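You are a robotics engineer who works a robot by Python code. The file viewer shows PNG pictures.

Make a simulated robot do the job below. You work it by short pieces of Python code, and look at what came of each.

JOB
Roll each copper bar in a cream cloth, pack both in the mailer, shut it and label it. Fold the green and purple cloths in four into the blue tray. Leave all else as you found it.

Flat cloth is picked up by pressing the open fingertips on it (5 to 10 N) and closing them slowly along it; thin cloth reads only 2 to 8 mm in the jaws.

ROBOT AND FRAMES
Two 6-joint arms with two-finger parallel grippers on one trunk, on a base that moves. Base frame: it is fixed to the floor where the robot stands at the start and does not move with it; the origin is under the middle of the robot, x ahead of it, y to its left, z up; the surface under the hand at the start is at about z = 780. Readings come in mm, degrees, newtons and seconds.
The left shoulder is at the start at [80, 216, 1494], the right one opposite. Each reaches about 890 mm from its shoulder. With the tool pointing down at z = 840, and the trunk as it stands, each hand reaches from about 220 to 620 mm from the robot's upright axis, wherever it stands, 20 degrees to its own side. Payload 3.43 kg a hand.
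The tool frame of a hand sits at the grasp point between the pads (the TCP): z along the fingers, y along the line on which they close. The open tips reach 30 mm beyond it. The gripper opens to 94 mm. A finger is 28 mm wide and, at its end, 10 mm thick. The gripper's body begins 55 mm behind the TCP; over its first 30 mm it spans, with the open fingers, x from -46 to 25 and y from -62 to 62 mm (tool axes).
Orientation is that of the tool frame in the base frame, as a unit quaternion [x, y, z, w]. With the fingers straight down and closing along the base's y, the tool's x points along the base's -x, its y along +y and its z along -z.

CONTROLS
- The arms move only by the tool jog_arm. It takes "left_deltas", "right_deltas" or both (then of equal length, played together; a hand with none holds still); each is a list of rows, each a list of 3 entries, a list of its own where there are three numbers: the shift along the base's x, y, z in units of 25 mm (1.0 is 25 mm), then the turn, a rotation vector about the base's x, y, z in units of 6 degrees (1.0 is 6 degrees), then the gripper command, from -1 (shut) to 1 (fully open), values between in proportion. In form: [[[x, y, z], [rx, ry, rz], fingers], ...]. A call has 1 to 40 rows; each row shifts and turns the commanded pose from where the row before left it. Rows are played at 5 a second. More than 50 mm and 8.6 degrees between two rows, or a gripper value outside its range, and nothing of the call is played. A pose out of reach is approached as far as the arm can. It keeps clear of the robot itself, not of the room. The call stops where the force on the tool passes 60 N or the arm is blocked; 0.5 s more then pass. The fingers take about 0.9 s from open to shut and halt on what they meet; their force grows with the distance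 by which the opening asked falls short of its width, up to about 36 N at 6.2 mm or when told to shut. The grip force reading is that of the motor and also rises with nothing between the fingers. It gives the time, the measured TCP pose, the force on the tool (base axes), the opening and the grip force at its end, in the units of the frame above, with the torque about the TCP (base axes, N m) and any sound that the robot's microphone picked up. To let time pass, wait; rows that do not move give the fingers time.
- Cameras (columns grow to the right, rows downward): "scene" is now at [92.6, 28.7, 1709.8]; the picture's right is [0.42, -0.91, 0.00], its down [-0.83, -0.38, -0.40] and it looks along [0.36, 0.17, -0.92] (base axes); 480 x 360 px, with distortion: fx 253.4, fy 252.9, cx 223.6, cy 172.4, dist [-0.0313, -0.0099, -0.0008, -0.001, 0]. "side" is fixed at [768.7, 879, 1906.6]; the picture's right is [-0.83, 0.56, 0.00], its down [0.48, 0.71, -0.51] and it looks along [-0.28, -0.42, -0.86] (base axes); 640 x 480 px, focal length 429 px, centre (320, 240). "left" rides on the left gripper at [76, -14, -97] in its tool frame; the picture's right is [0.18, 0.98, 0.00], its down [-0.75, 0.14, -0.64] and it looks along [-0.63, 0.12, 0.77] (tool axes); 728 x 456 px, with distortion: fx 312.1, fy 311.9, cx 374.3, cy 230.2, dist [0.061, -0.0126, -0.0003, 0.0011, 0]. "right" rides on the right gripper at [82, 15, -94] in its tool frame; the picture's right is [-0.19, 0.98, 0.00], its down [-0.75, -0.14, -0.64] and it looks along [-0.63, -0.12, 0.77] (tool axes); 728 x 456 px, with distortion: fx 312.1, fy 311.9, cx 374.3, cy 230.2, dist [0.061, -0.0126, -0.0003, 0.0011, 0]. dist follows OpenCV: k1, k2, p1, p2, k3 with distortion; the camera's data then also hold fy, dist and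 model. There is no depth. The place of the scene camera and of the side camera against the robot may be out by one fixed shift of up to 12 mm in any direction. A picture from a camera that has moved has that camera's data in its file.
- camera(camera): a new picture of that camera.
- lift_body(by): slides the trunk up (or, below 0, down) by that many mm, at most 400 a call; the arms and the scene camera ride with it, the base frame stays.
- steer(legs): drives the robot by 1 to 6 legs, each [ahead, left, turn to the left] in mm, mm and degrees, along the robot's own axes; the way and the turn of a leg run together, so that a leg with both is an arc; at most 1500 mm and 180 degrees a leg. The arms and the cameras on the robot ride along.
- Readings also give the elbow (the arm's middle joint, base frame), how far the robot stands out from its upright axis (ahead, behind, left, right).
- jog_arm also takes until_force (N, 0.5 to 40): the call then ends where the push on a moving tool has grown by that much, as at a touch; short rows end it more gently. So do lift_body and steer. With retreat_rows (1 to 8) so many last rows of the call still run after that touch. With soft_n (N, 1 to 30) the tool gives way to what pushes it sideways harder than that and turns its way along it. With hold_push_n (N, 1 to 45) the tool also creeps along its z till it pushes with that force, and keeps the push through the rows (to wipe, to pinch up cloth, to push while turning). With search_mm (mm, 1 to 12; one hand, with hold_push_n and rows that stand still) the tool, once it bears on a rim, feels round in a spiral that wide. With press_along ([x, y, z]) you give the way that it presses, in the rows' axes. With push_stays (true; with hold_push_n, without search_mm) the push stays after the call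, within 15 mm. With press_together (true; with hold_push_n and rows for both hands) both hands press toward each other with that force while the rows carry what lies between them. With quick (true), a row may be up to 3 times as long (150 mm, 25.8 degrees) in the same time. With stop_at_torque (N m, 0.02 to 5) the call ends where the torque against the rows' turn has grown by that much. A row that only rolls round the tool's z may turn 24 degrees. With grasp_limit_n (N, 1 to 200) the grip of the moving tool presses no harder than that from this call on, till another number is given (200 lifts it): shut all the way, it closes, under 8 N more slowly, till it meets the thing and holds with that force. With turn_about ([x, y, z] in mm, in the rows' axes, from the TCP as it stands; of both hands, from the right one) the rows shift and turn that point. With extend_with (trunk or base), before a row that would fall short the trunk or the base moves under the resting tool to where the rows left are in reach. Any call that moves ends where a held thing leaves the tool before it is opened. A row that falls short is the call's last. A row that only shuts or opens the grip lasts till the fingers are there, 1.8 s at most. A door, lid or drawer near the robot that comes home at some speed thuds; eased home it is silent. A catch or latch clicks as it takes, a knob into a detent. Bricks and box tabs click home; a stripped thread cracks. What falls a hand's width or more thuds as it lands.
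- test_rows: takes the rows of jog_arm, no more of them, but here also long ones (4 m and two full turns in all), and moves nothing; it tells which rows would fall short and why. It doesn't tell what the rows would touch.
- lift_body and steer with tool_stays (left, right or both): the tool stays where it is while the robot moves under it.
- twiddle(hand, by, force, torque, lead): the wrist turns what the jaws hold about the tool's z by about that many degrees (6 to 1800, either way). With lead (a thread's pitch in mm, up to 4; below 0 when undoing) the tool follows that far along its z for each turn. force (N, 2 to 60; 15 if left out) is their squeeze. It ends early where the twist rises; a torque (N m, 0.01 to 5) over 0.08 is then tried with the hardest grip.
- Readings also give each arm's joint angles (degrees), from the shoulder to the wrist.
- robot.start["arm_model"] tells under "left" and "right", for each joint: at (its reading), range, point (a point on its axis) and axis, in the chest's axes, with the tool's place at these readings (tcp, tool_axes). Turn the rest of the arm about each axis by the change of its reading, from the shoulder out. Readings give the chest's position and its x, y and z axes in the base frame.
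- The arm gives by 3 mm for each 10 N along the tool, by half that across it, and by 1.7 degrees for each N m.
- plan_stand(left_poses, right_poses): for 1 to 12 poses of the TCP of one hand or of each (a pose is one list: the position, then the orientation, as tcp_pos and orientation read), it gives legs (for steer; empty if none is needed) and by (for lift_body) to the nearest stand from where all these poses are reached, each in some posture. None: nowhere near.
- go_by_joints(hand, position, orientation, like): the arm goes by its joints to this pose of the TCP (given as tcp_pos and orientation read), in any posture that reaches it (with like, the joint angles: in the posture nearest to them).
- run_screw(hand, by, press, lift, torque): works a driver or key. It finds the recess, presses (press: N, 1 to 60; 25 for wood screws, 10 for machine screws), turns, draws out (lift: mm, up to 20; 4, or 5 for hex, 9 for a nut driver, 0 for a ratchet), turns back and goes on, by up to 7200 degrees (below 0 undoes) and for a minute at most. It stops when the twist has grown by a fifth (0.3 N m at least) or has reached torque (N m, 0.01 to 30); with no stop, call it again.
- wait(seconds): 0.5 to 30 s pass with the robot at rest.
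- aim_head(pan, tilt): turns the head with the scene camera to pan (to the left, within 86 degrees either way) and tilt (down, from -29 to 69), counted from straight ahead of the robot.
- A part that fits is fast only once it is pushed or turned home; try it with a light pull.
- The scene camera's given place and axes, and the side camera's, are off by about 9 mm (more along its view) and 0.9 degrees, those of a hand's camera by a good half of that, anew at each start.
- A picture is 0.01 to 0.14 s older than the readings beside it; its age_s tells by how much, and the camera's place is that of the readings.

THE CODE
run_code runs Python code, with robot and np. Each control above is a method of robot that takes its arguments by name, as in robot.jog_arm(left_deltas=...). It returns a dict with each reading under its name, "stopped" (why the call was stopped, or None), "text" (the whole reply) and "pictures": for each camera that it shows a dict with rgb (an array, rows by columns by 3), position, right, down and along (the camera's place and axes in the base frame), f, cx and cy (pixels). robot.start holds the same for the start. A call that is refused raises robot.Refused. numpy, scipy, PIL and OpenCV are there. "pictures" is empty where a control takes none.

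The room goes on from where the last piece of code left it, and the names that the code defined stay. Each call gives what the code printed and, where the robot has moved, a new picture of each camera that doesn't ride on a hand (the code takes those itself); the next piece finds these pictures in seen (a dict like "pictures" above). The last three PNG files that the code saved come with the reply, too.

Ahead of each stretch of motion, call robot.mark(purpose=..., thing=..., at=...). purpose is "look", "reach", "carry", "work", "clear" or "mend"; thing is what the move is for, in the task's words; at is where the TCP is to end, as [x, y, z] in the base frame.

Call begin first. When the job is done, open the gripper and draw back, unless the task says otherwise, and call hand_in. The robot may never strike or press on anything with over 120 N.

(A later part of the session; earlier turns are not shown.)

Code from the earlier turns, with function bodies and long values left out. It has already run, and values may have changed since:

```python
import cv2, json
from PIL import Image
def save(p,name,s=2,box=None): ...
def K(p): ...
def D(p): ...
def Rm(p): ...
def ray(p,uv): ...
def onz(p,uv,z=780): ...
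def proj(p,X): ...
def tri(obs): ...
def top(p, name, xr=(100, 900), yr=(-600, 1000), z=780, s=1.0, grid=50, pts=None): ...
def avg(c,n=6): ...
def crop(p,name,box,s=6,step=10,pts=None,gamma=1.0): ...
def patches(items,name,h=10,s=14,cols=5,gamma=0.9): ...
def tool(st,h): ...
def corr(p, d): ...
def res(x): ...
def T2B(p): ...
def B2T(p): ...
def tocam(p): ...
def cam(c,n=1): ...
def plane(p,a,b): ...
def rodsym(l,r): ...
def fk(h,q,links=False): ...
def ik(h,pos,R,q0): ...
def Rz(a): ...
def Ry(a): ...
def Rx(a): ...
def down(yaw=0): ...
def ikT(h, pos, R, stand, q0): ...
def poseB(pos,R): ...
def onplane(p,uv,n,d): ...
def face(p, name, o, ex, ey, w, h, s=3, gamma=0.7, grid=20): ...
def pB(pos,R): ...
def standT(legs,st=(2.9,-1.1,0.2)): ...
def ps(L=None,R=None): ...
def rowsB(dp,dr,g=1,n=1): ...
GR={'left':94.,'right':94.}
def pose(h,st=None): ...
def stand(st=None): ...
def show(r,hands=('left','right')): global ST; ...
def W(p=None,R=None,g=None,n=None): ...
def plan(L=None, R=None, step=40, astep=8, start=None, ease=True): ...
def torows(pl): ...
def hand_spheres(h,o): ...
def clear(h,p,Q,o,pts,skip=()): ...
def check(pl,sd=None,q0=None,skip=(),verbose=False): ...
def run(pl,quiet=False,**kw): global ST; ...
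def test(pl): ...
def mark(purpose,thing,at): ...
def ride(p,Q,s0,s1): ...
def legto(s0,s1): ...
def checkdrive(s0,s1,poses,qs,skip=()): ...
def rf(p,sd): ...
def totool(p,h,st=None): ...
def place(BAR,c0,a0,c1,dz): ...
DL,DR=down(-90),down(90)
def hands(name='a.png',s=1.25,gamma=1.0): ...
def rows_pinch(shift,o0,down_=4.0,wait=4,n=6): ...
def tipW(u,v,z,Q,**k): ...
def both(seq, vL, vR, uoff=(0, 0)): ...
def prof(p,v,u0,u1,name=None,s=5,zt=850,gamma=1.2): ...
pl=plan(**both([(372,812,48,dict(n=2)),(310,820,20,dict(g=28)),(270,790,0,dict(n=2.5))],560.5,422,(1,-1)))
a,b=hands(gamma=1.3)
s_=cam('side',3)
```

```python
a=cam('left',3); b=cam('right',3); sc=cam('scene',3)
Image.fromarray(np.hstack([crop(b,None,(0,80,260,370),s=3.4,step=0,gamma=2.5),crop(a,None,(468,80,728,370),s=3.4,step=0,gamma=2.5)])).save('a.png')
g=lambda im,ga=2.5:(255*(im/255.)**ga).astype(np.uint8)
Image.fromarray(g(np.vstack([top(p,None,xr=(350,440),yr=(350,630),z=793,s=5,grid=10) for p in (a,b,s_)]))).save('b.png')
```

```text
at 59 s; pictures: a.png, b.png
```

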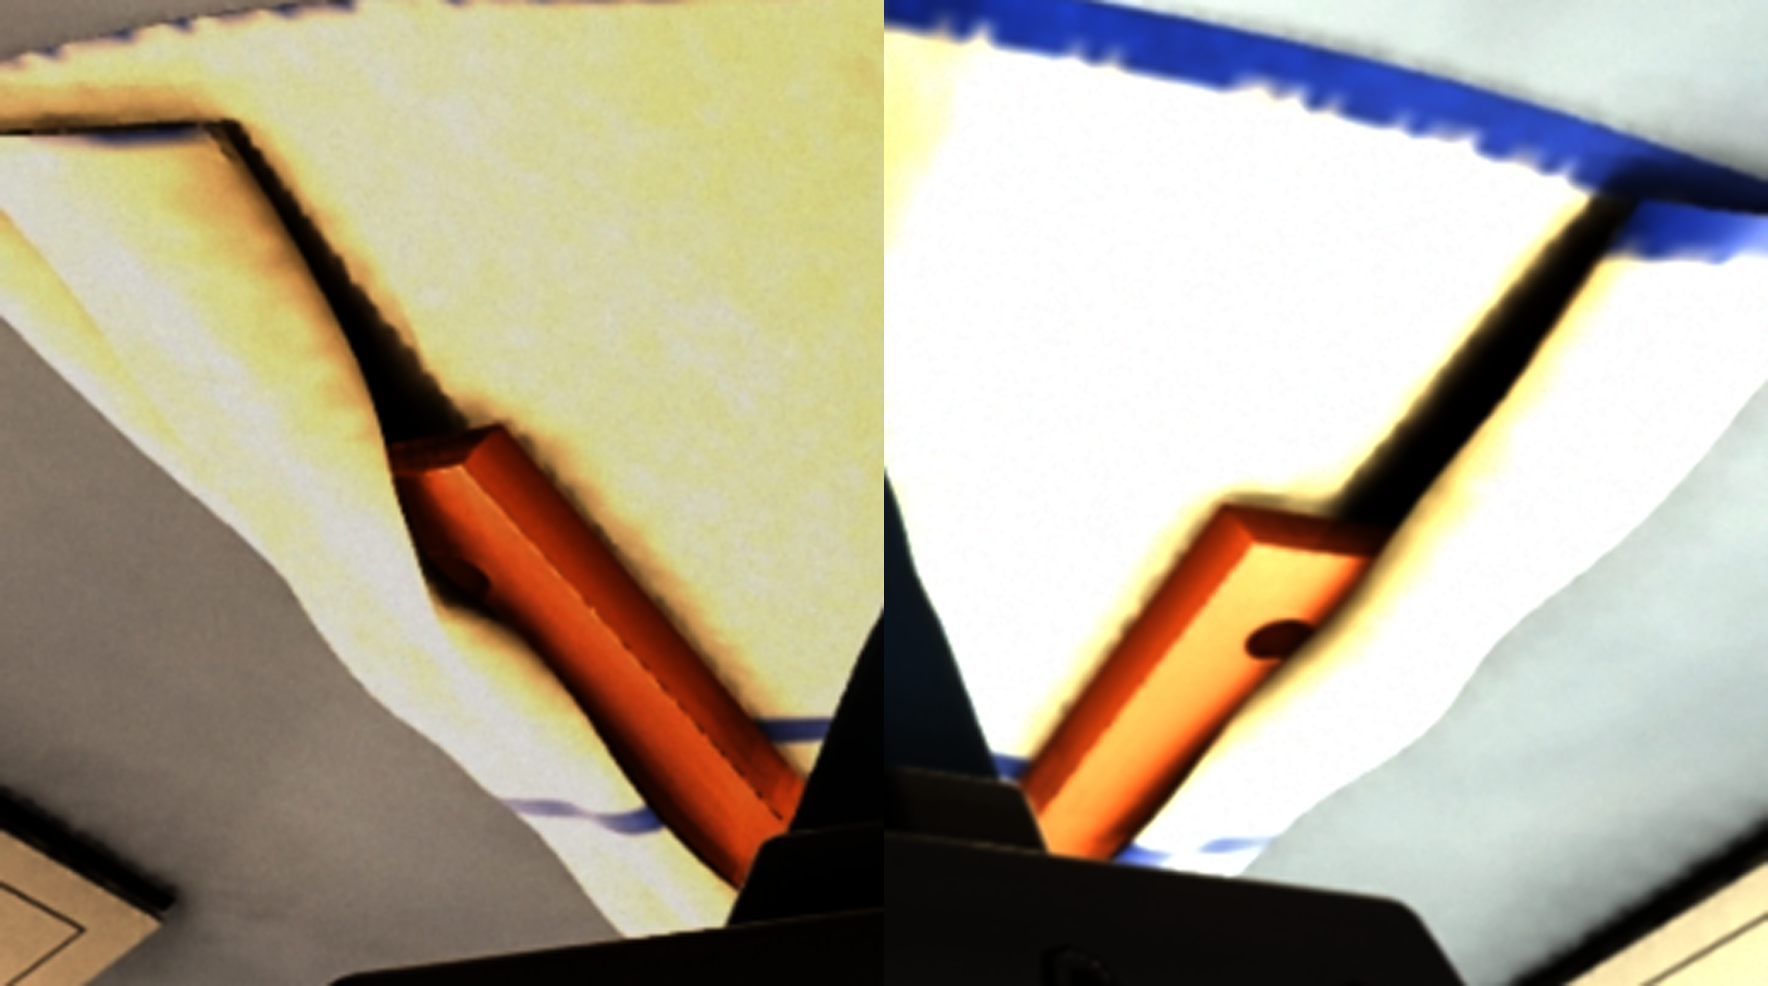

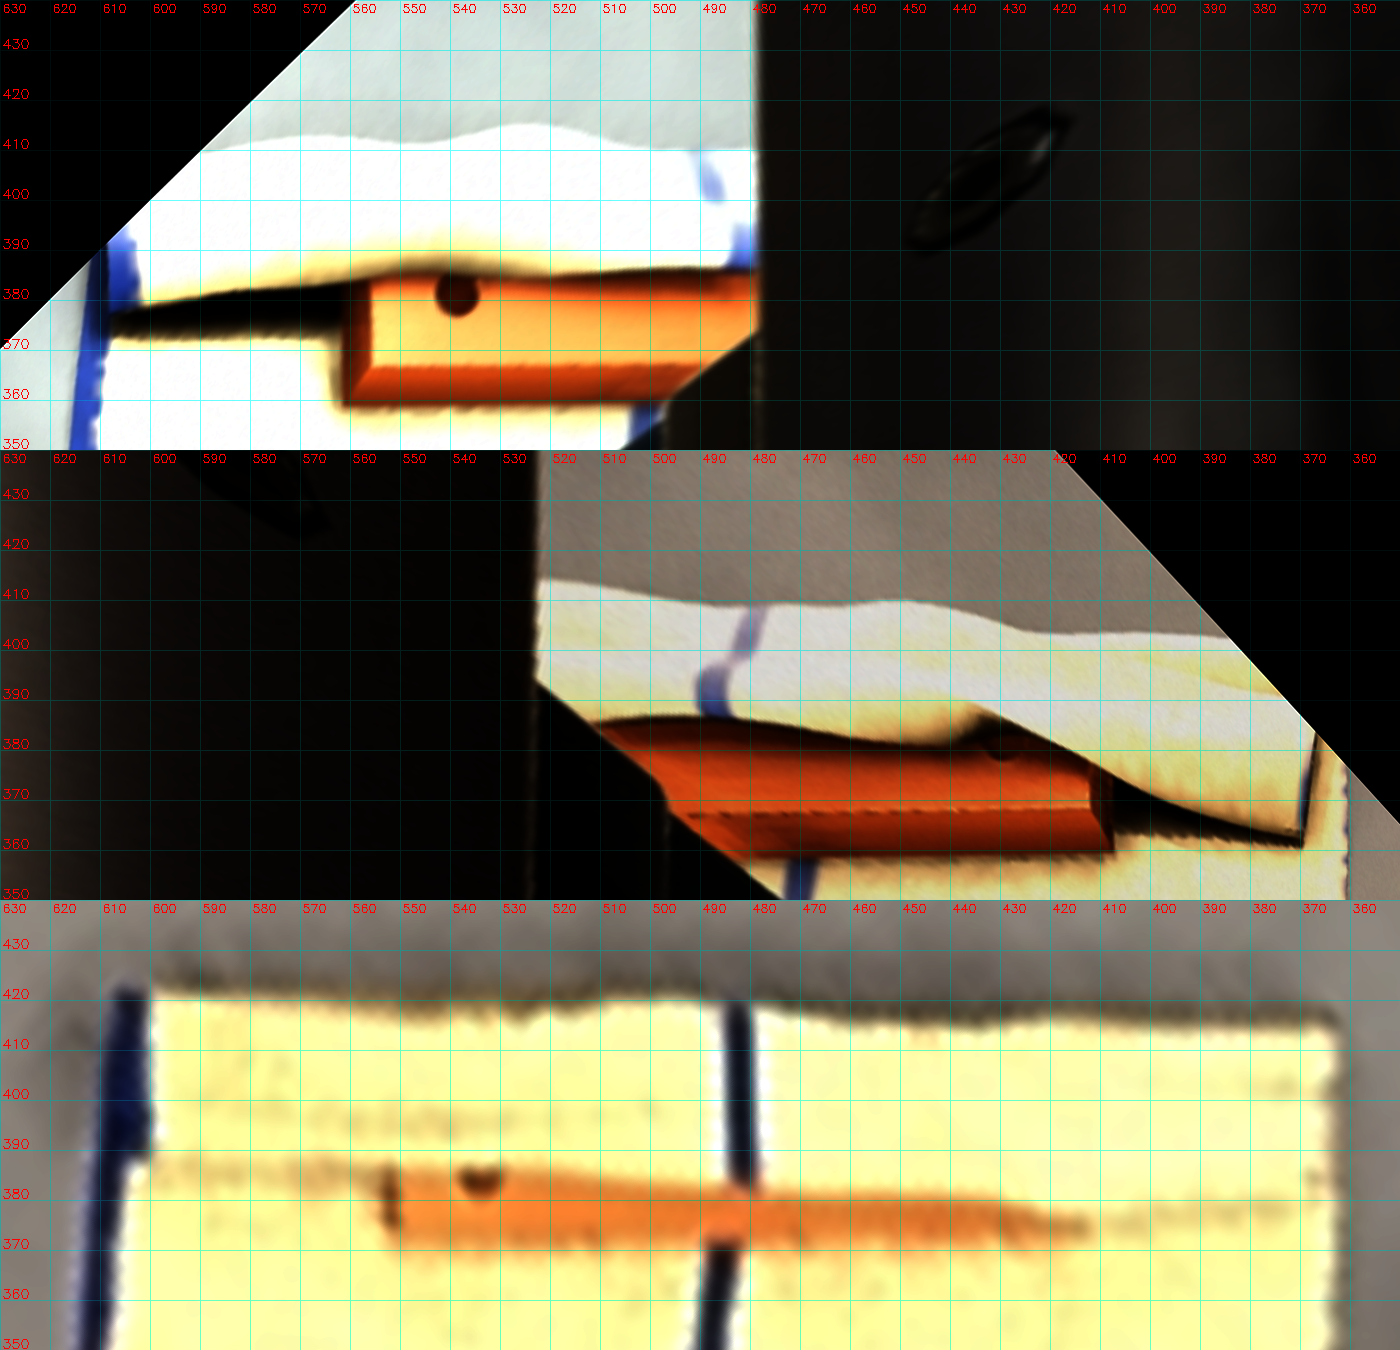

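```python
pl=plan(**both([(320,803,0,{}),(375,803,0,{}),(375,791.2,0,dict(n=2))],549,424))
check(pl)
mark('mend','cream cloth',(344,549,821))
r=run(pl)
a,b=hands(gamma=2)
```

```text
rows 7 clear {'left': (88, 'table', 'hand', 0), 'right': (73, 'wings', 'hand', 4)} ik err {'left': 0, 'right': 0} jump {'left': 6, 'right': 7} hands apart (25, 2) q end {'left': [-41.0, 14.0, 0.0, 75.0, 0.0, -89.0, -49.0], 'right': [-3.0, -3.0, 0.0, 96.0, 0.0, -93.0, -87.0]}
t=61.3 stopped=None stand=[ -41.7  625.6   -0.5 1409.7]
 left: p=[374.8 549.  822.1] z=[-0. -0. -1.] x=[-0.01  1.   -0.  ] F=[-0.1 -2.5  1.4] T=[ 0.38  0.03 -0.04] open=27.9 grip=0.0
 right: p=[375.  424.1 822.5] z=[ 0.01 -0.   -1.  ] x=[ 0. -1.  0.] F=[3.9 1.6 2. ] T=[-0.18  0.24  0.09] open=28.0 grip=0.0
 left joints allow a turn about the tool's z of: [120.0, -220.0]
 right joints allow a turn about the tool's z of: [260.0, -80.0]
at 61 s; pictures: scene, side, a.png
```

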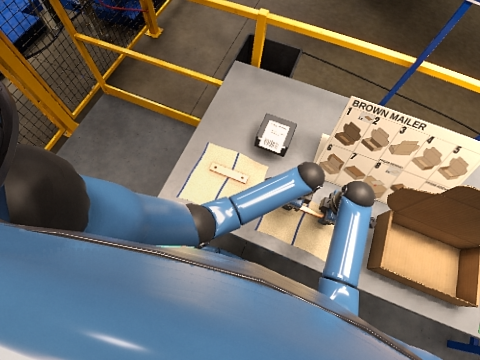

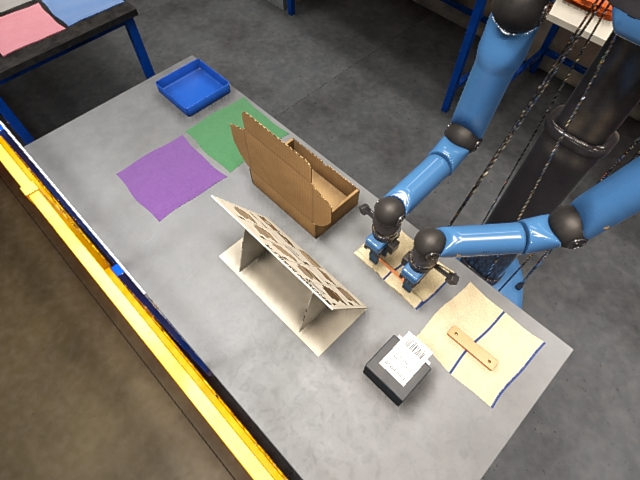

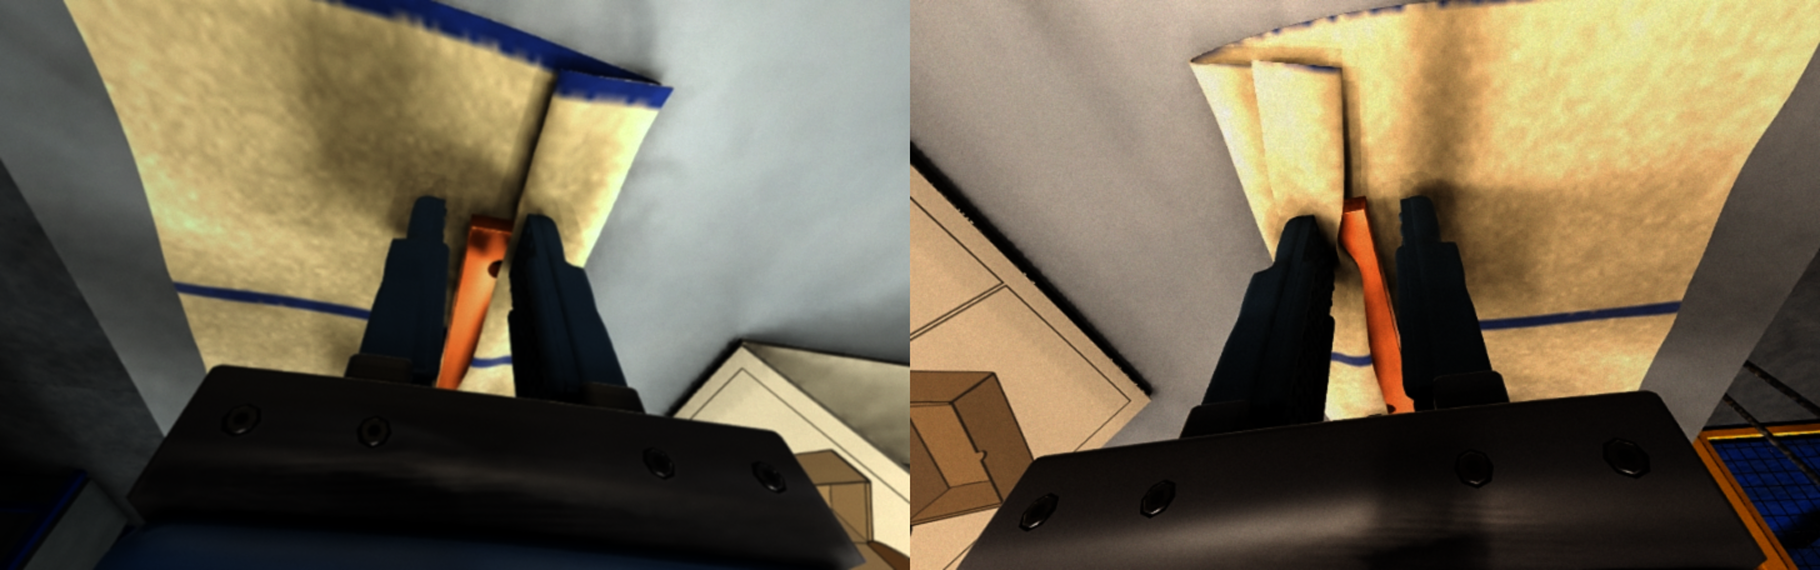

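```python
pl=plan(**both([(370,791.0,0,dict(n=1)),(346,791.0,0,dict(n=4))],549,424),ease=False)
r=run(pl)
a,b=hands(gamma=2)
```

```text
t=62.7 stopped=None stand=[ -41.6  625.9   -0.5 1409.7]
 left: p=[346.2 548.5 821.9] z=[ 0.  0. -1.] x=[0. 1. 0.] F=[ 1.9 -3.9  4.1] T=[0.54 0.08 0.03] open=28.0 grip=0.7
 right: p=[348.1 424.4 822.3] z=[ 0.01  0.01 -1.  ] x=[-0.   -1.   -0.01] F=[4.3 2.3 6.8] T=[-0.18  0.14  0.04] open=28.3 grip=0.9
 left joints allow a turn about the tool's z of: [120.0, -210.0]
 right joints allow a turn about the tool's z of: [260.0, -80.0]
at 63 s; pictures: scene, side, a.png
```

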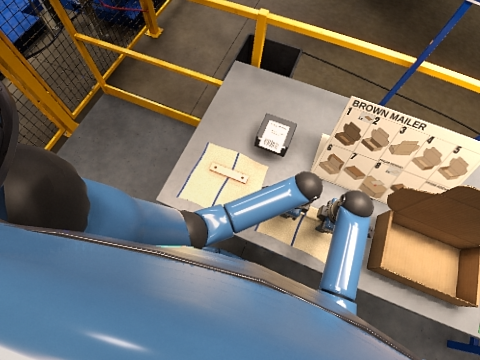

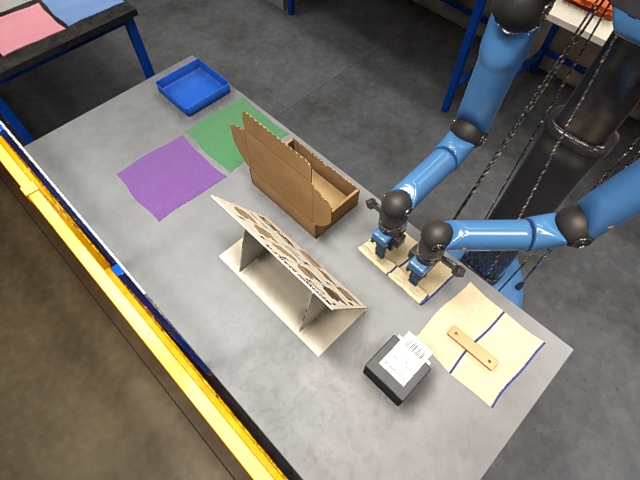

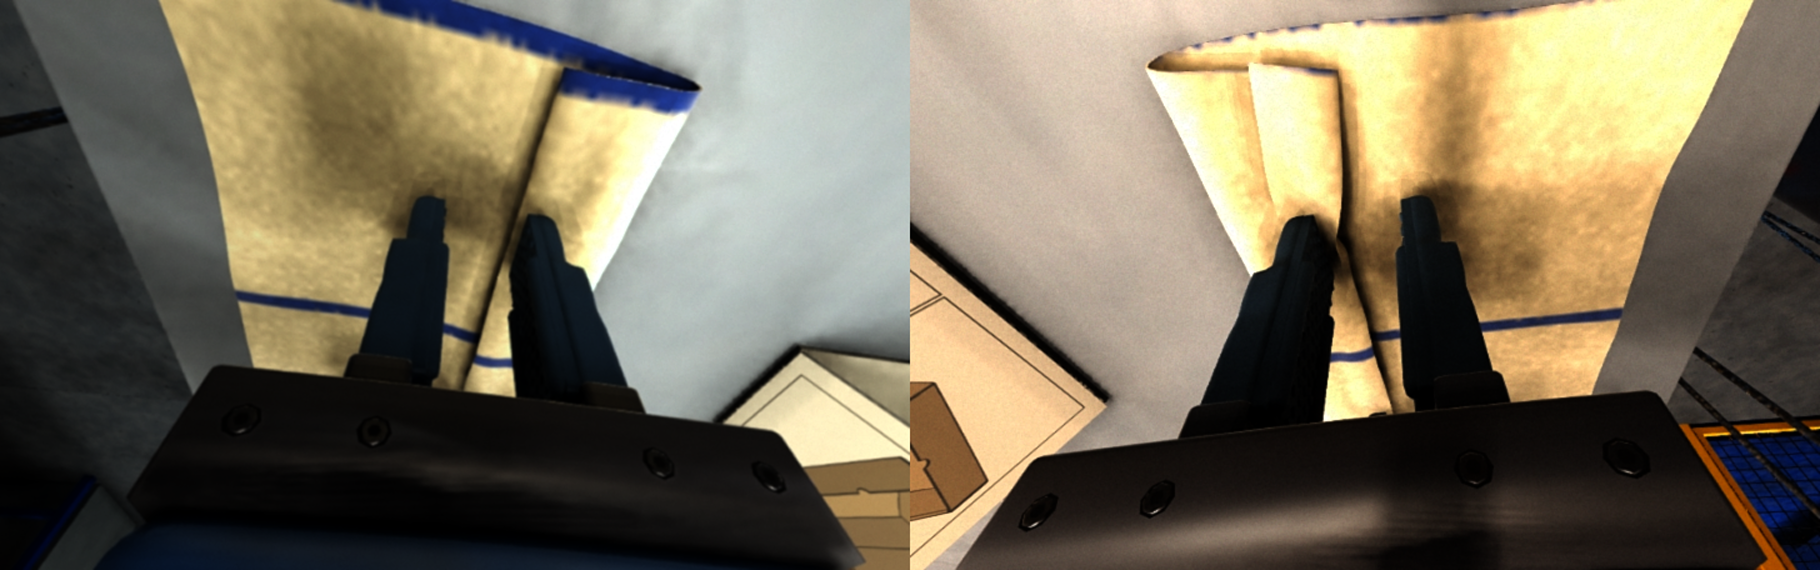

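```python
Image.fromarray(np.hstack([top(a,None,xr=(220,460),yr=(470,640),z=781.5,s=4,grid=20),top(b,None,xr=(220,460),yr=(340,510),z=781.5,s=4,grid=20)])).save('c.png')
pl=plan(L=[tipW(340,549,802,DL,n=1.5),tipW(295,556,800,DL),tipW(272,561,787,DL,n=1.5)],R=[tipW(342,424,802,DR),tipW(295,423,800,DR),tipW(268.5,422,787,DR)])
mark('reach','cream cloth',pl['left'][0][-1])
r=run(pl)
a,b=hands(gamma=2)
Image.fromarray(np.hstack([top(a,None,xr=(220,460),yr=(470,640),z=781.5,s=4,grid=20),top(b,None,xr=(220,460),yr=(340,510),z=781.5,s=4,grid=20)])).save('b.png')
```

```text
t=64.5 stopped=None stand=[ -41.5  625.6   -0.5 1409.7]
 left: p=[271.  561.7 815.5] z=[ 0. -0. -1.] x=[-0.01  1.   -0.  ] F=[-0.1 -1.8  1. ] T=[0.27 0.01 0.03] open=27.9 grip=0.1
 right: p=[266.5 421.9 813.9] z=[-0.01 -0.   -1.  ] x=[ 0. -1.  0.] F=[ 3.   1.5 -0.7] T=[-0.32  0.33  0.16] open=28.0 grip=0.1
 left joints allow a turn about the tool's z of: [130.0, -210.0]
 right joints allow a turn about the tool's z of: [260.0, -80.0]
at 64 s; pictures: scene, side, c.png, a.png, b.png
```

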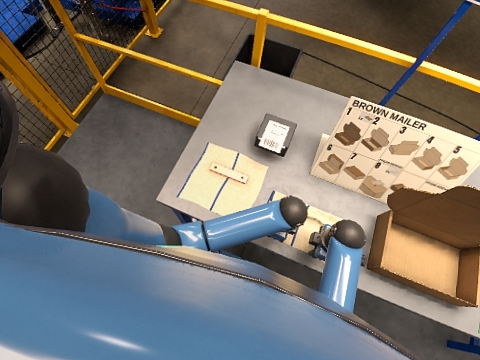

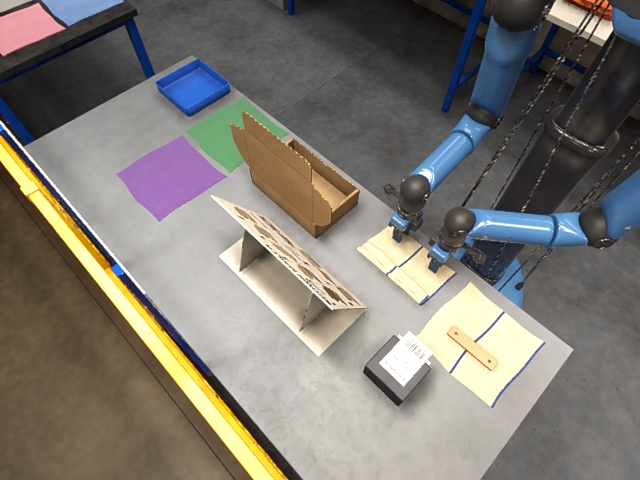

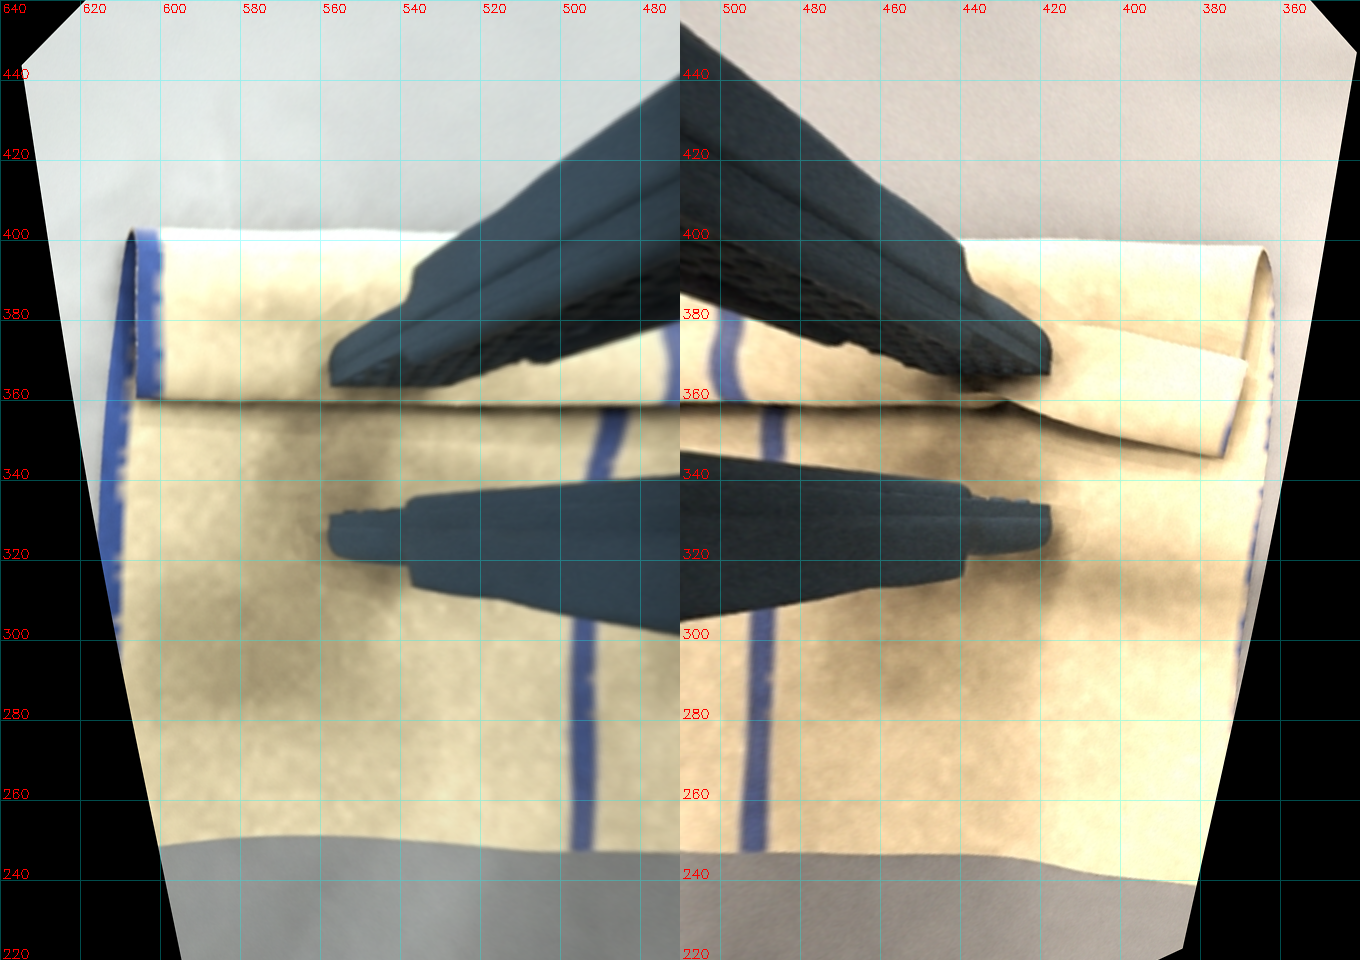

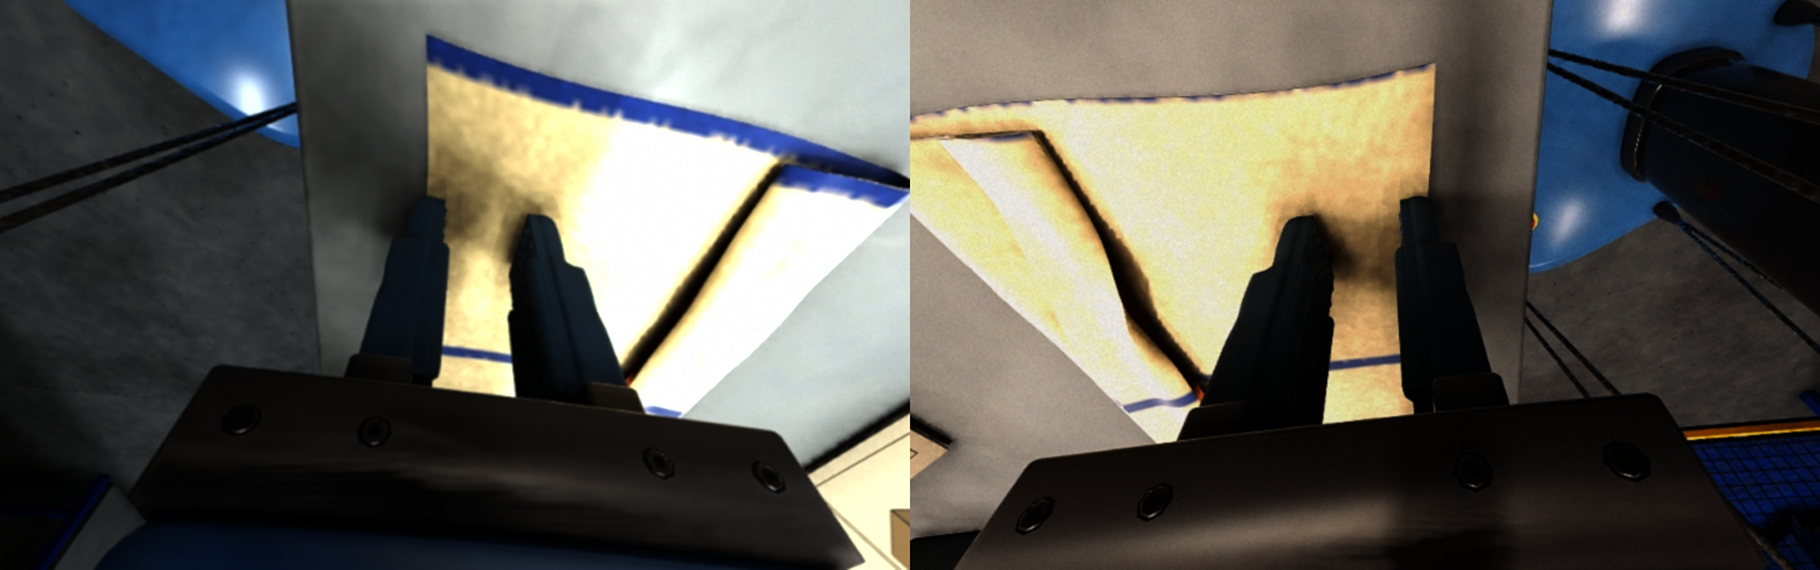

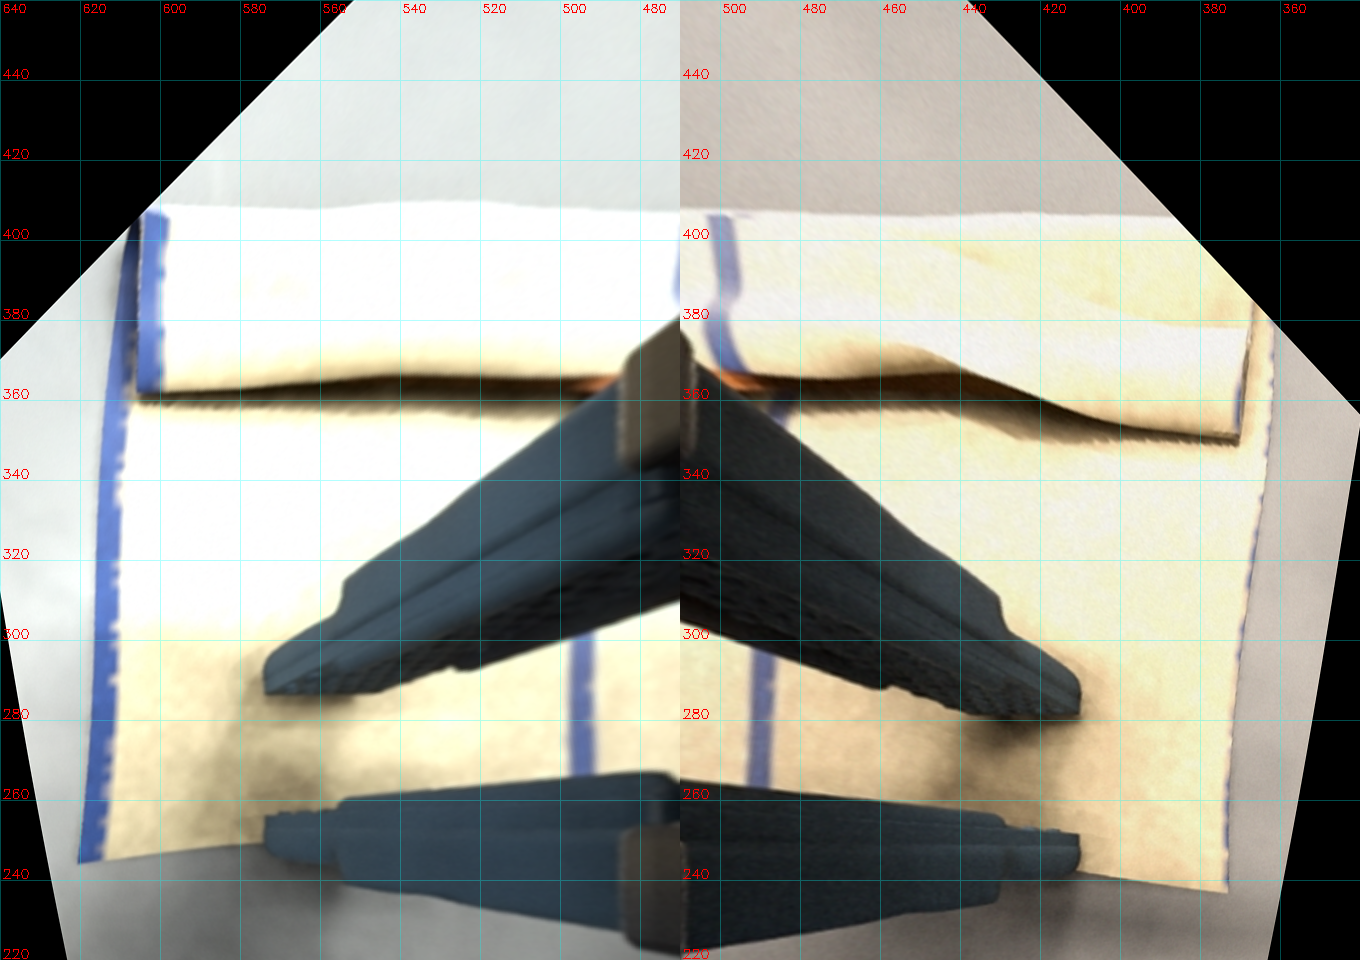

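```python
def rows_pinch(shift,o0,pre=(0,0,-4),wait=3,n=5):
    rows=[[(T2B(pre)/25).tolist(),[0,0,0],o0/47-1]]+[[[0,0,0],[0,0,0],o0/47-1]]*wait
    for i in range(n):
        rows.append([(T2B(np.array(shift)/n)/25).tolist(),[0,0,0],(o0*(1-(i+1)/n))/47-1])
    return rows+[[[0,0,0],[0,0,0],-1.0]]*2
mark('work','cream cloth',(430,561,823))
r=run(plan(R=[tipW(266,428,784,DR,n=1)],ease=False),quiet=True)
r=show(robot.jog_arm(left_deltas=rows_pinch((12,0,0),28,(0,0,-4)),right_deltas=rows_pinch((12,0,0),28,(0,0,-2.5)),hold_push_n=7)); GR.update(left=0,right=0)
a,b=hands(gamma=2)
```

```text
t=67.4 stopped=None stand=[ -42.7  626.    -0.5 1409.7]
 left: p=[283.6 560.1 811.3] z=[-0. -0. -1.] x=[-0.  1. -0.] F=[-2.1 -1.8  4.9] T=[0.29 0.09 0.09] open=2.8 grip=4.2
 right: p=[277.9 427.9 811.7] z=[ 0. -0. -1.] x=[-0. -1.  0.] F=[0.5 2.  6.5] T=[-0.33  0.11  0.07] open=1.8 grip=35.8
 left_mean force: [-1.42, -2.27, 6.51]
 right_mean force: [-0.11, 1.53, 6.03]
 left joints allow a turn about the tool's z of: [130.0, -210.0]
 right joints allow a turn about the tool's z of: [250.0, -80.0]
at 67 s; pictures: scene, side, a.png
```

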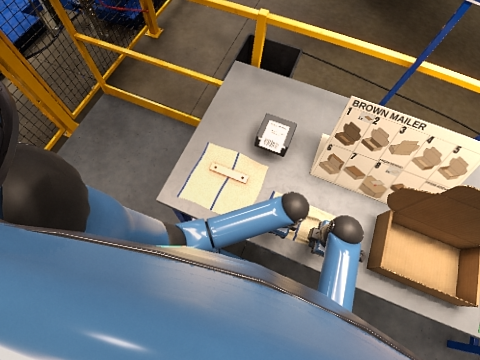

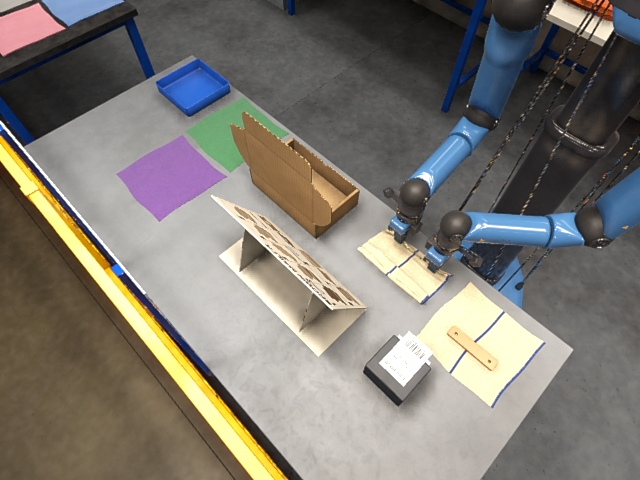

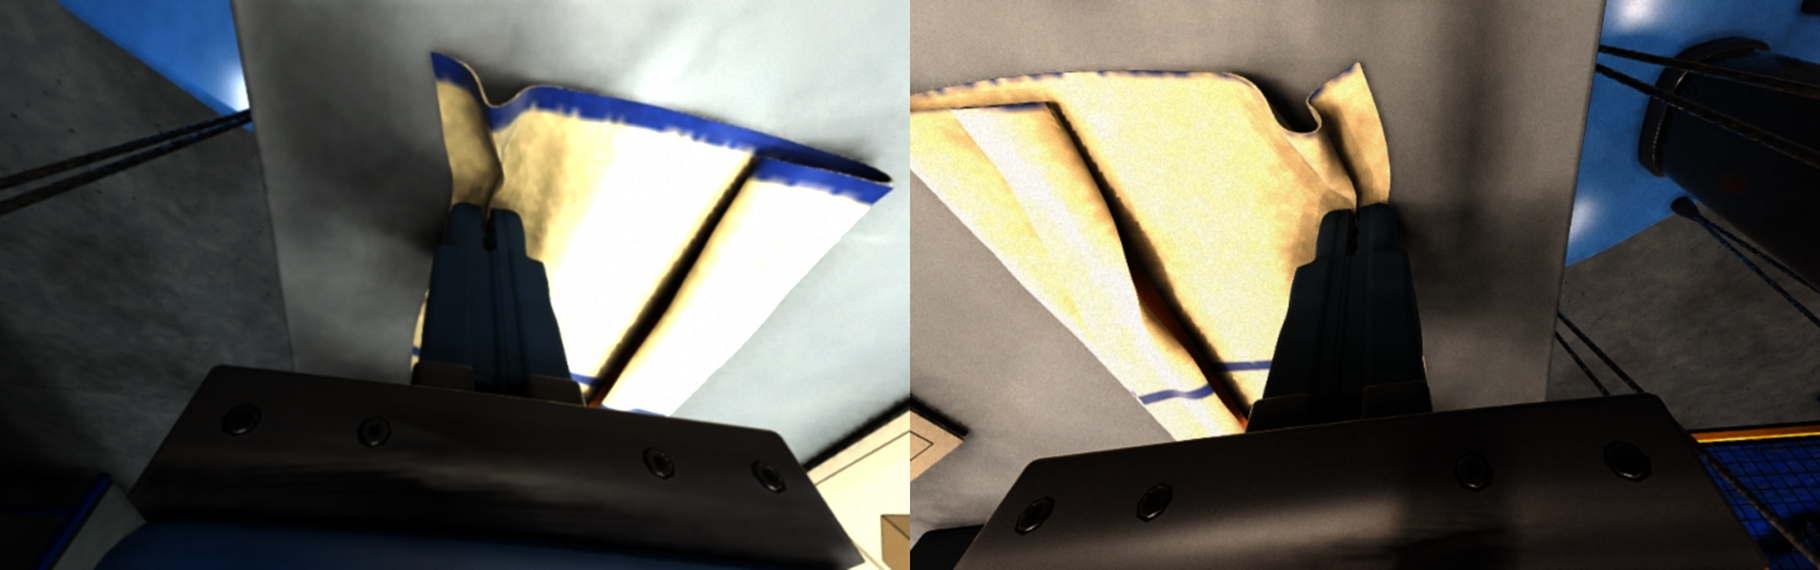

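```python
pl=plan(**both([(292,806,0,dict(n=1.5)),(325,836,0,dict(n=1.5)),(368,847,-6,dict(n=1.5)),(404,828,-13,dict(n=1.5)),(421,796,-18,dict(n=2))],560,429,(0,2)))
check(pl); test(pl)
r=run(pl)
a,b=hands(gamma=2)
s_=cam('side',3); crop(s_,'b.png',(335,215,470,330),s=8,gamma=1.8)
```

```text
rows 10 clear {'left': (46, 'card2', 'hand', 10), 'right': (11, 'wings', 'hand', 9)} ik err {'left': 0, 'right': 0} jump {'left': 12, 'right': 11} hands apart (31, 2) q end {'left': [-31.0, 34.0, 0.0, 42.0, 9.0, -92.0, -59.0], 'right': [-3.0, 18.0, 0.0, 69.0, 1.0, -104.0, -88.0]}
every row is in reach
t=69.9 stopped=None stand=[ -41.   625.5   -0.5 1409.7]
 left: p=[430.8 561.1 821.5] z=[-0.3   0.   -0.95] x=[0. 1. 0.] F=[ 0.8 -2.5  0.8] T=[ 0.3   0.2  -0.08] open=1.7 grip=36.1
 right: p=[432.5 428.9 821. ] z=[-0.31  0.   -0.95] x=[-0. -1. -0.] F=[ 2.6  2.  -0.9] T=[-0.38  0.18  0.25] open=1.8 grip=35.8
 left joints allow a turn about the tool's z of: [110.0, -230.0]
 right joints allow a turn about the tool's z of: [260.0, -80.0]
at 70 s; pictures: scene, side, a.png, b.png
```

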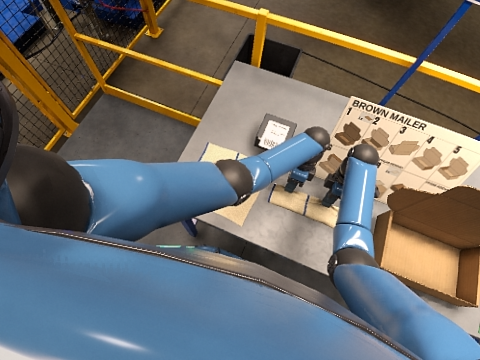

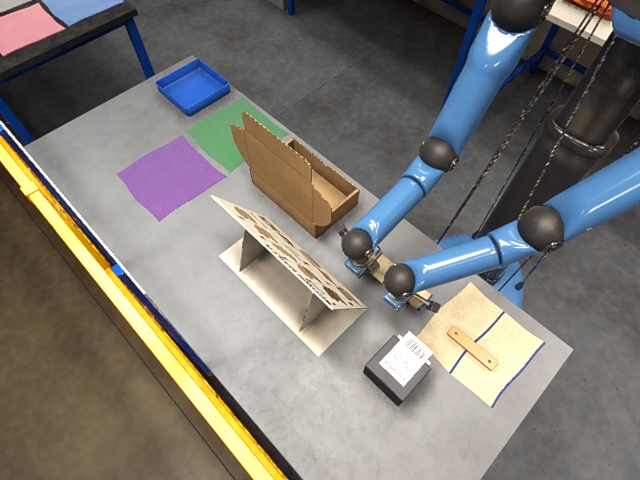

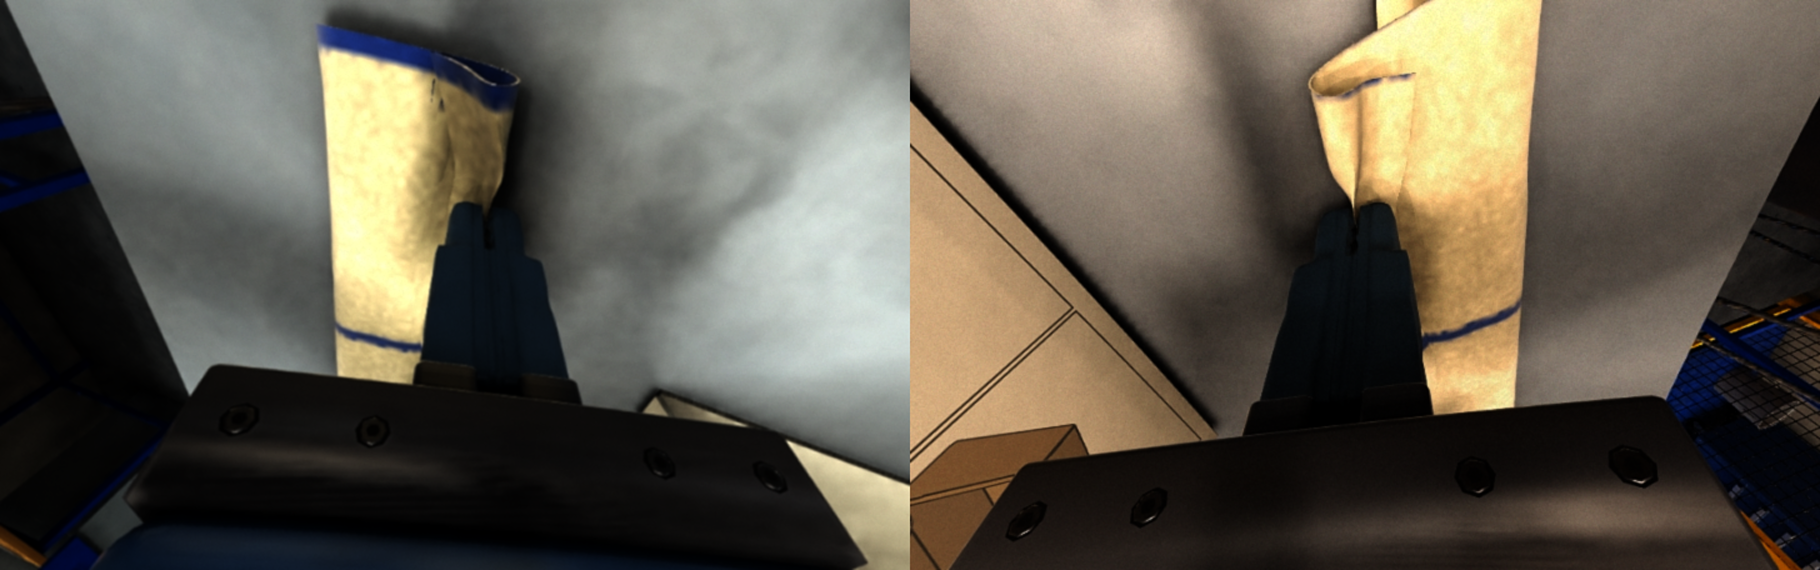

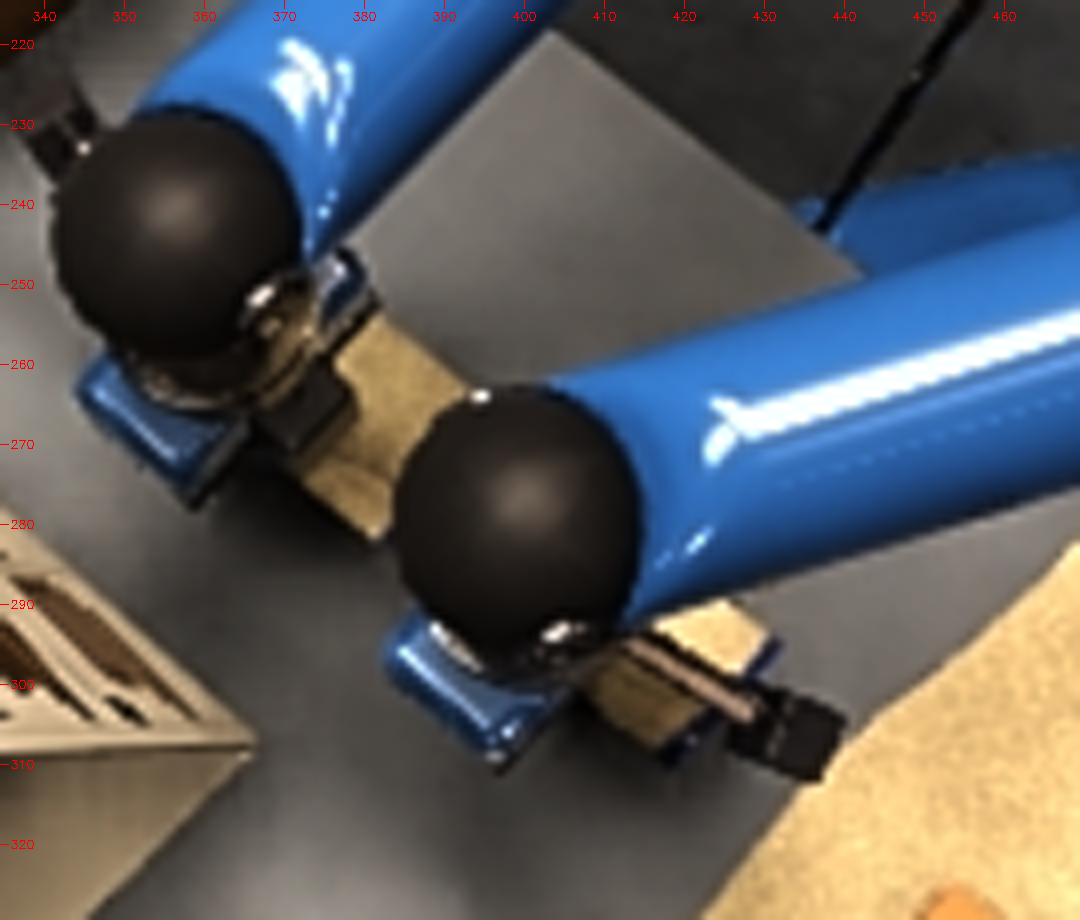

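```python
def tops(a,b,name,xr,yl,yr_,z=788,s=4,ga=1.5):
    im=np.hstack([top(a,None,xr=xr,yr=yl,z=z,s=s,grid=20),top(b,None,xr=xr,yr=yr_,z=z,s=s,grid=20)])
    Image.fromarray((255*(im/255.)**ga).astype(np.uint8)).save(name)
tops(a,b,'b.png',(320,470),(470,640),(340,510))
```

```text
at 70 s; pictures: b.png
```

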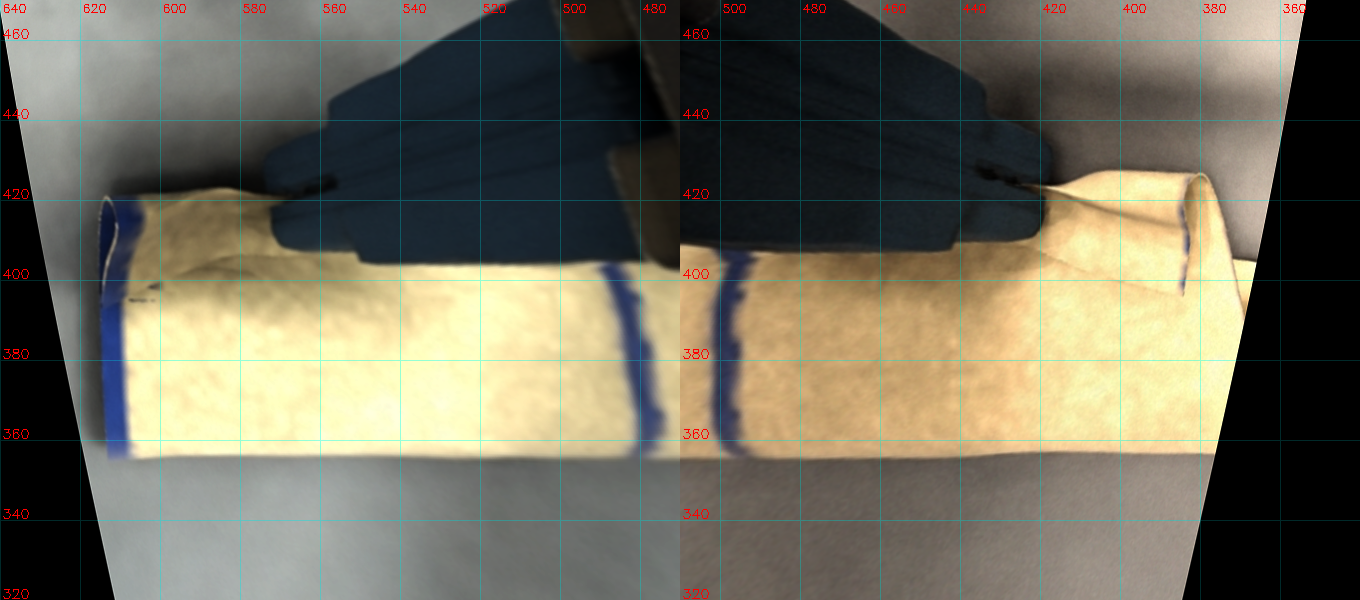

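```python
def nearW(u,z,a,o,**k):
    # pose from the middle of the near fingertip's end face
    d=np.array([np.cos(np.radians(a)),np.sin(np.radians(a))])*(o/2+5)
    return (u+d[0],z+d[1],a,dict(g=o,**k))
s1_=nearW(418,785,6,0,n=2); s2_=nearW(418,784.6,7,22,n=1.2); s3_=nearW(448,784.6,7,22,n=4)
# the commanded pose lies about 2.5 mm under the measured one here, so these heights come out as planned from the measured pose
s1_=nearW(418,782.4,6,0,n=2.5); s2_=nearW(418,781.6,7,22,n=1.2); s3_=nearW(448,781.6,7,22,n=4)
pl=plan(**both([s1_,s2_],561,429,(0,1)),ease=False); check(pl)
r=run(pl)
pl=plan(**both([s3_],561,429,(0,1)),ease=False)
for h in pl: pl[h][0][:,2]=pl[h][0][0,2]
check(pl)
a,b=hands(gamma=2)
```

```text
rows 5 clear {'left': (46, 'disp', 'hand', 0), 'right': (11, 'wings', 'hand', 0)} ik err {'left': 0, 'right': 0} jump {'left': 12, 'right': 8} hands apart (32, 0) q end {'left': [-37.0, 18.0, 0.0, 68.0, -4.0, -80.0, -52.0], 'right': [-4.0, 2.0, 0.0, 88.0, -0.0, -84.0, -87.0]}
t=71.9 stopped=None stand=[ -41.6  625.6   -0.5 1409.7]
 left: p=[430.  560.2 814.1] z=[ 0.11 -0.   -0.99] x=[-0.  1. -0.] F=[-0.5 -2.6 -1.3] T=[0.28 0.03 0.04] open=21.6 grip=0.0
 right: p=[431.7 428.4 814.3] z=[ 0.12  0.   -0.99] x=[ 0. -1. -0.] F=[2.2 1.3 0.2] T=[-0.31  0.09  0.12] open=21.7 grip=0.0
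 left joints allow a turn about the tool's z of: [120.0, -220.0]
 right joints allow a turn about the tool's z of: [260.0, -80.0]
rows 4 clear {'left': (48, 'card0', 'finger', 4), 'right': (15, 'wings', 'hand', 4)} ik err {'left': 0, 'right': 0} jump {'left': 2, 'right': 1} hands apart (32, 3) q end {'left': [-35.0, 22.0, 0.0, 61.0, -4.0, -78.0, -54.0], 'right': [-3.0, 7.0, 0.0, 83.0, -0.0, -83.0, -87.0]}
at 72 s; pictures: scene, side, a.png
```

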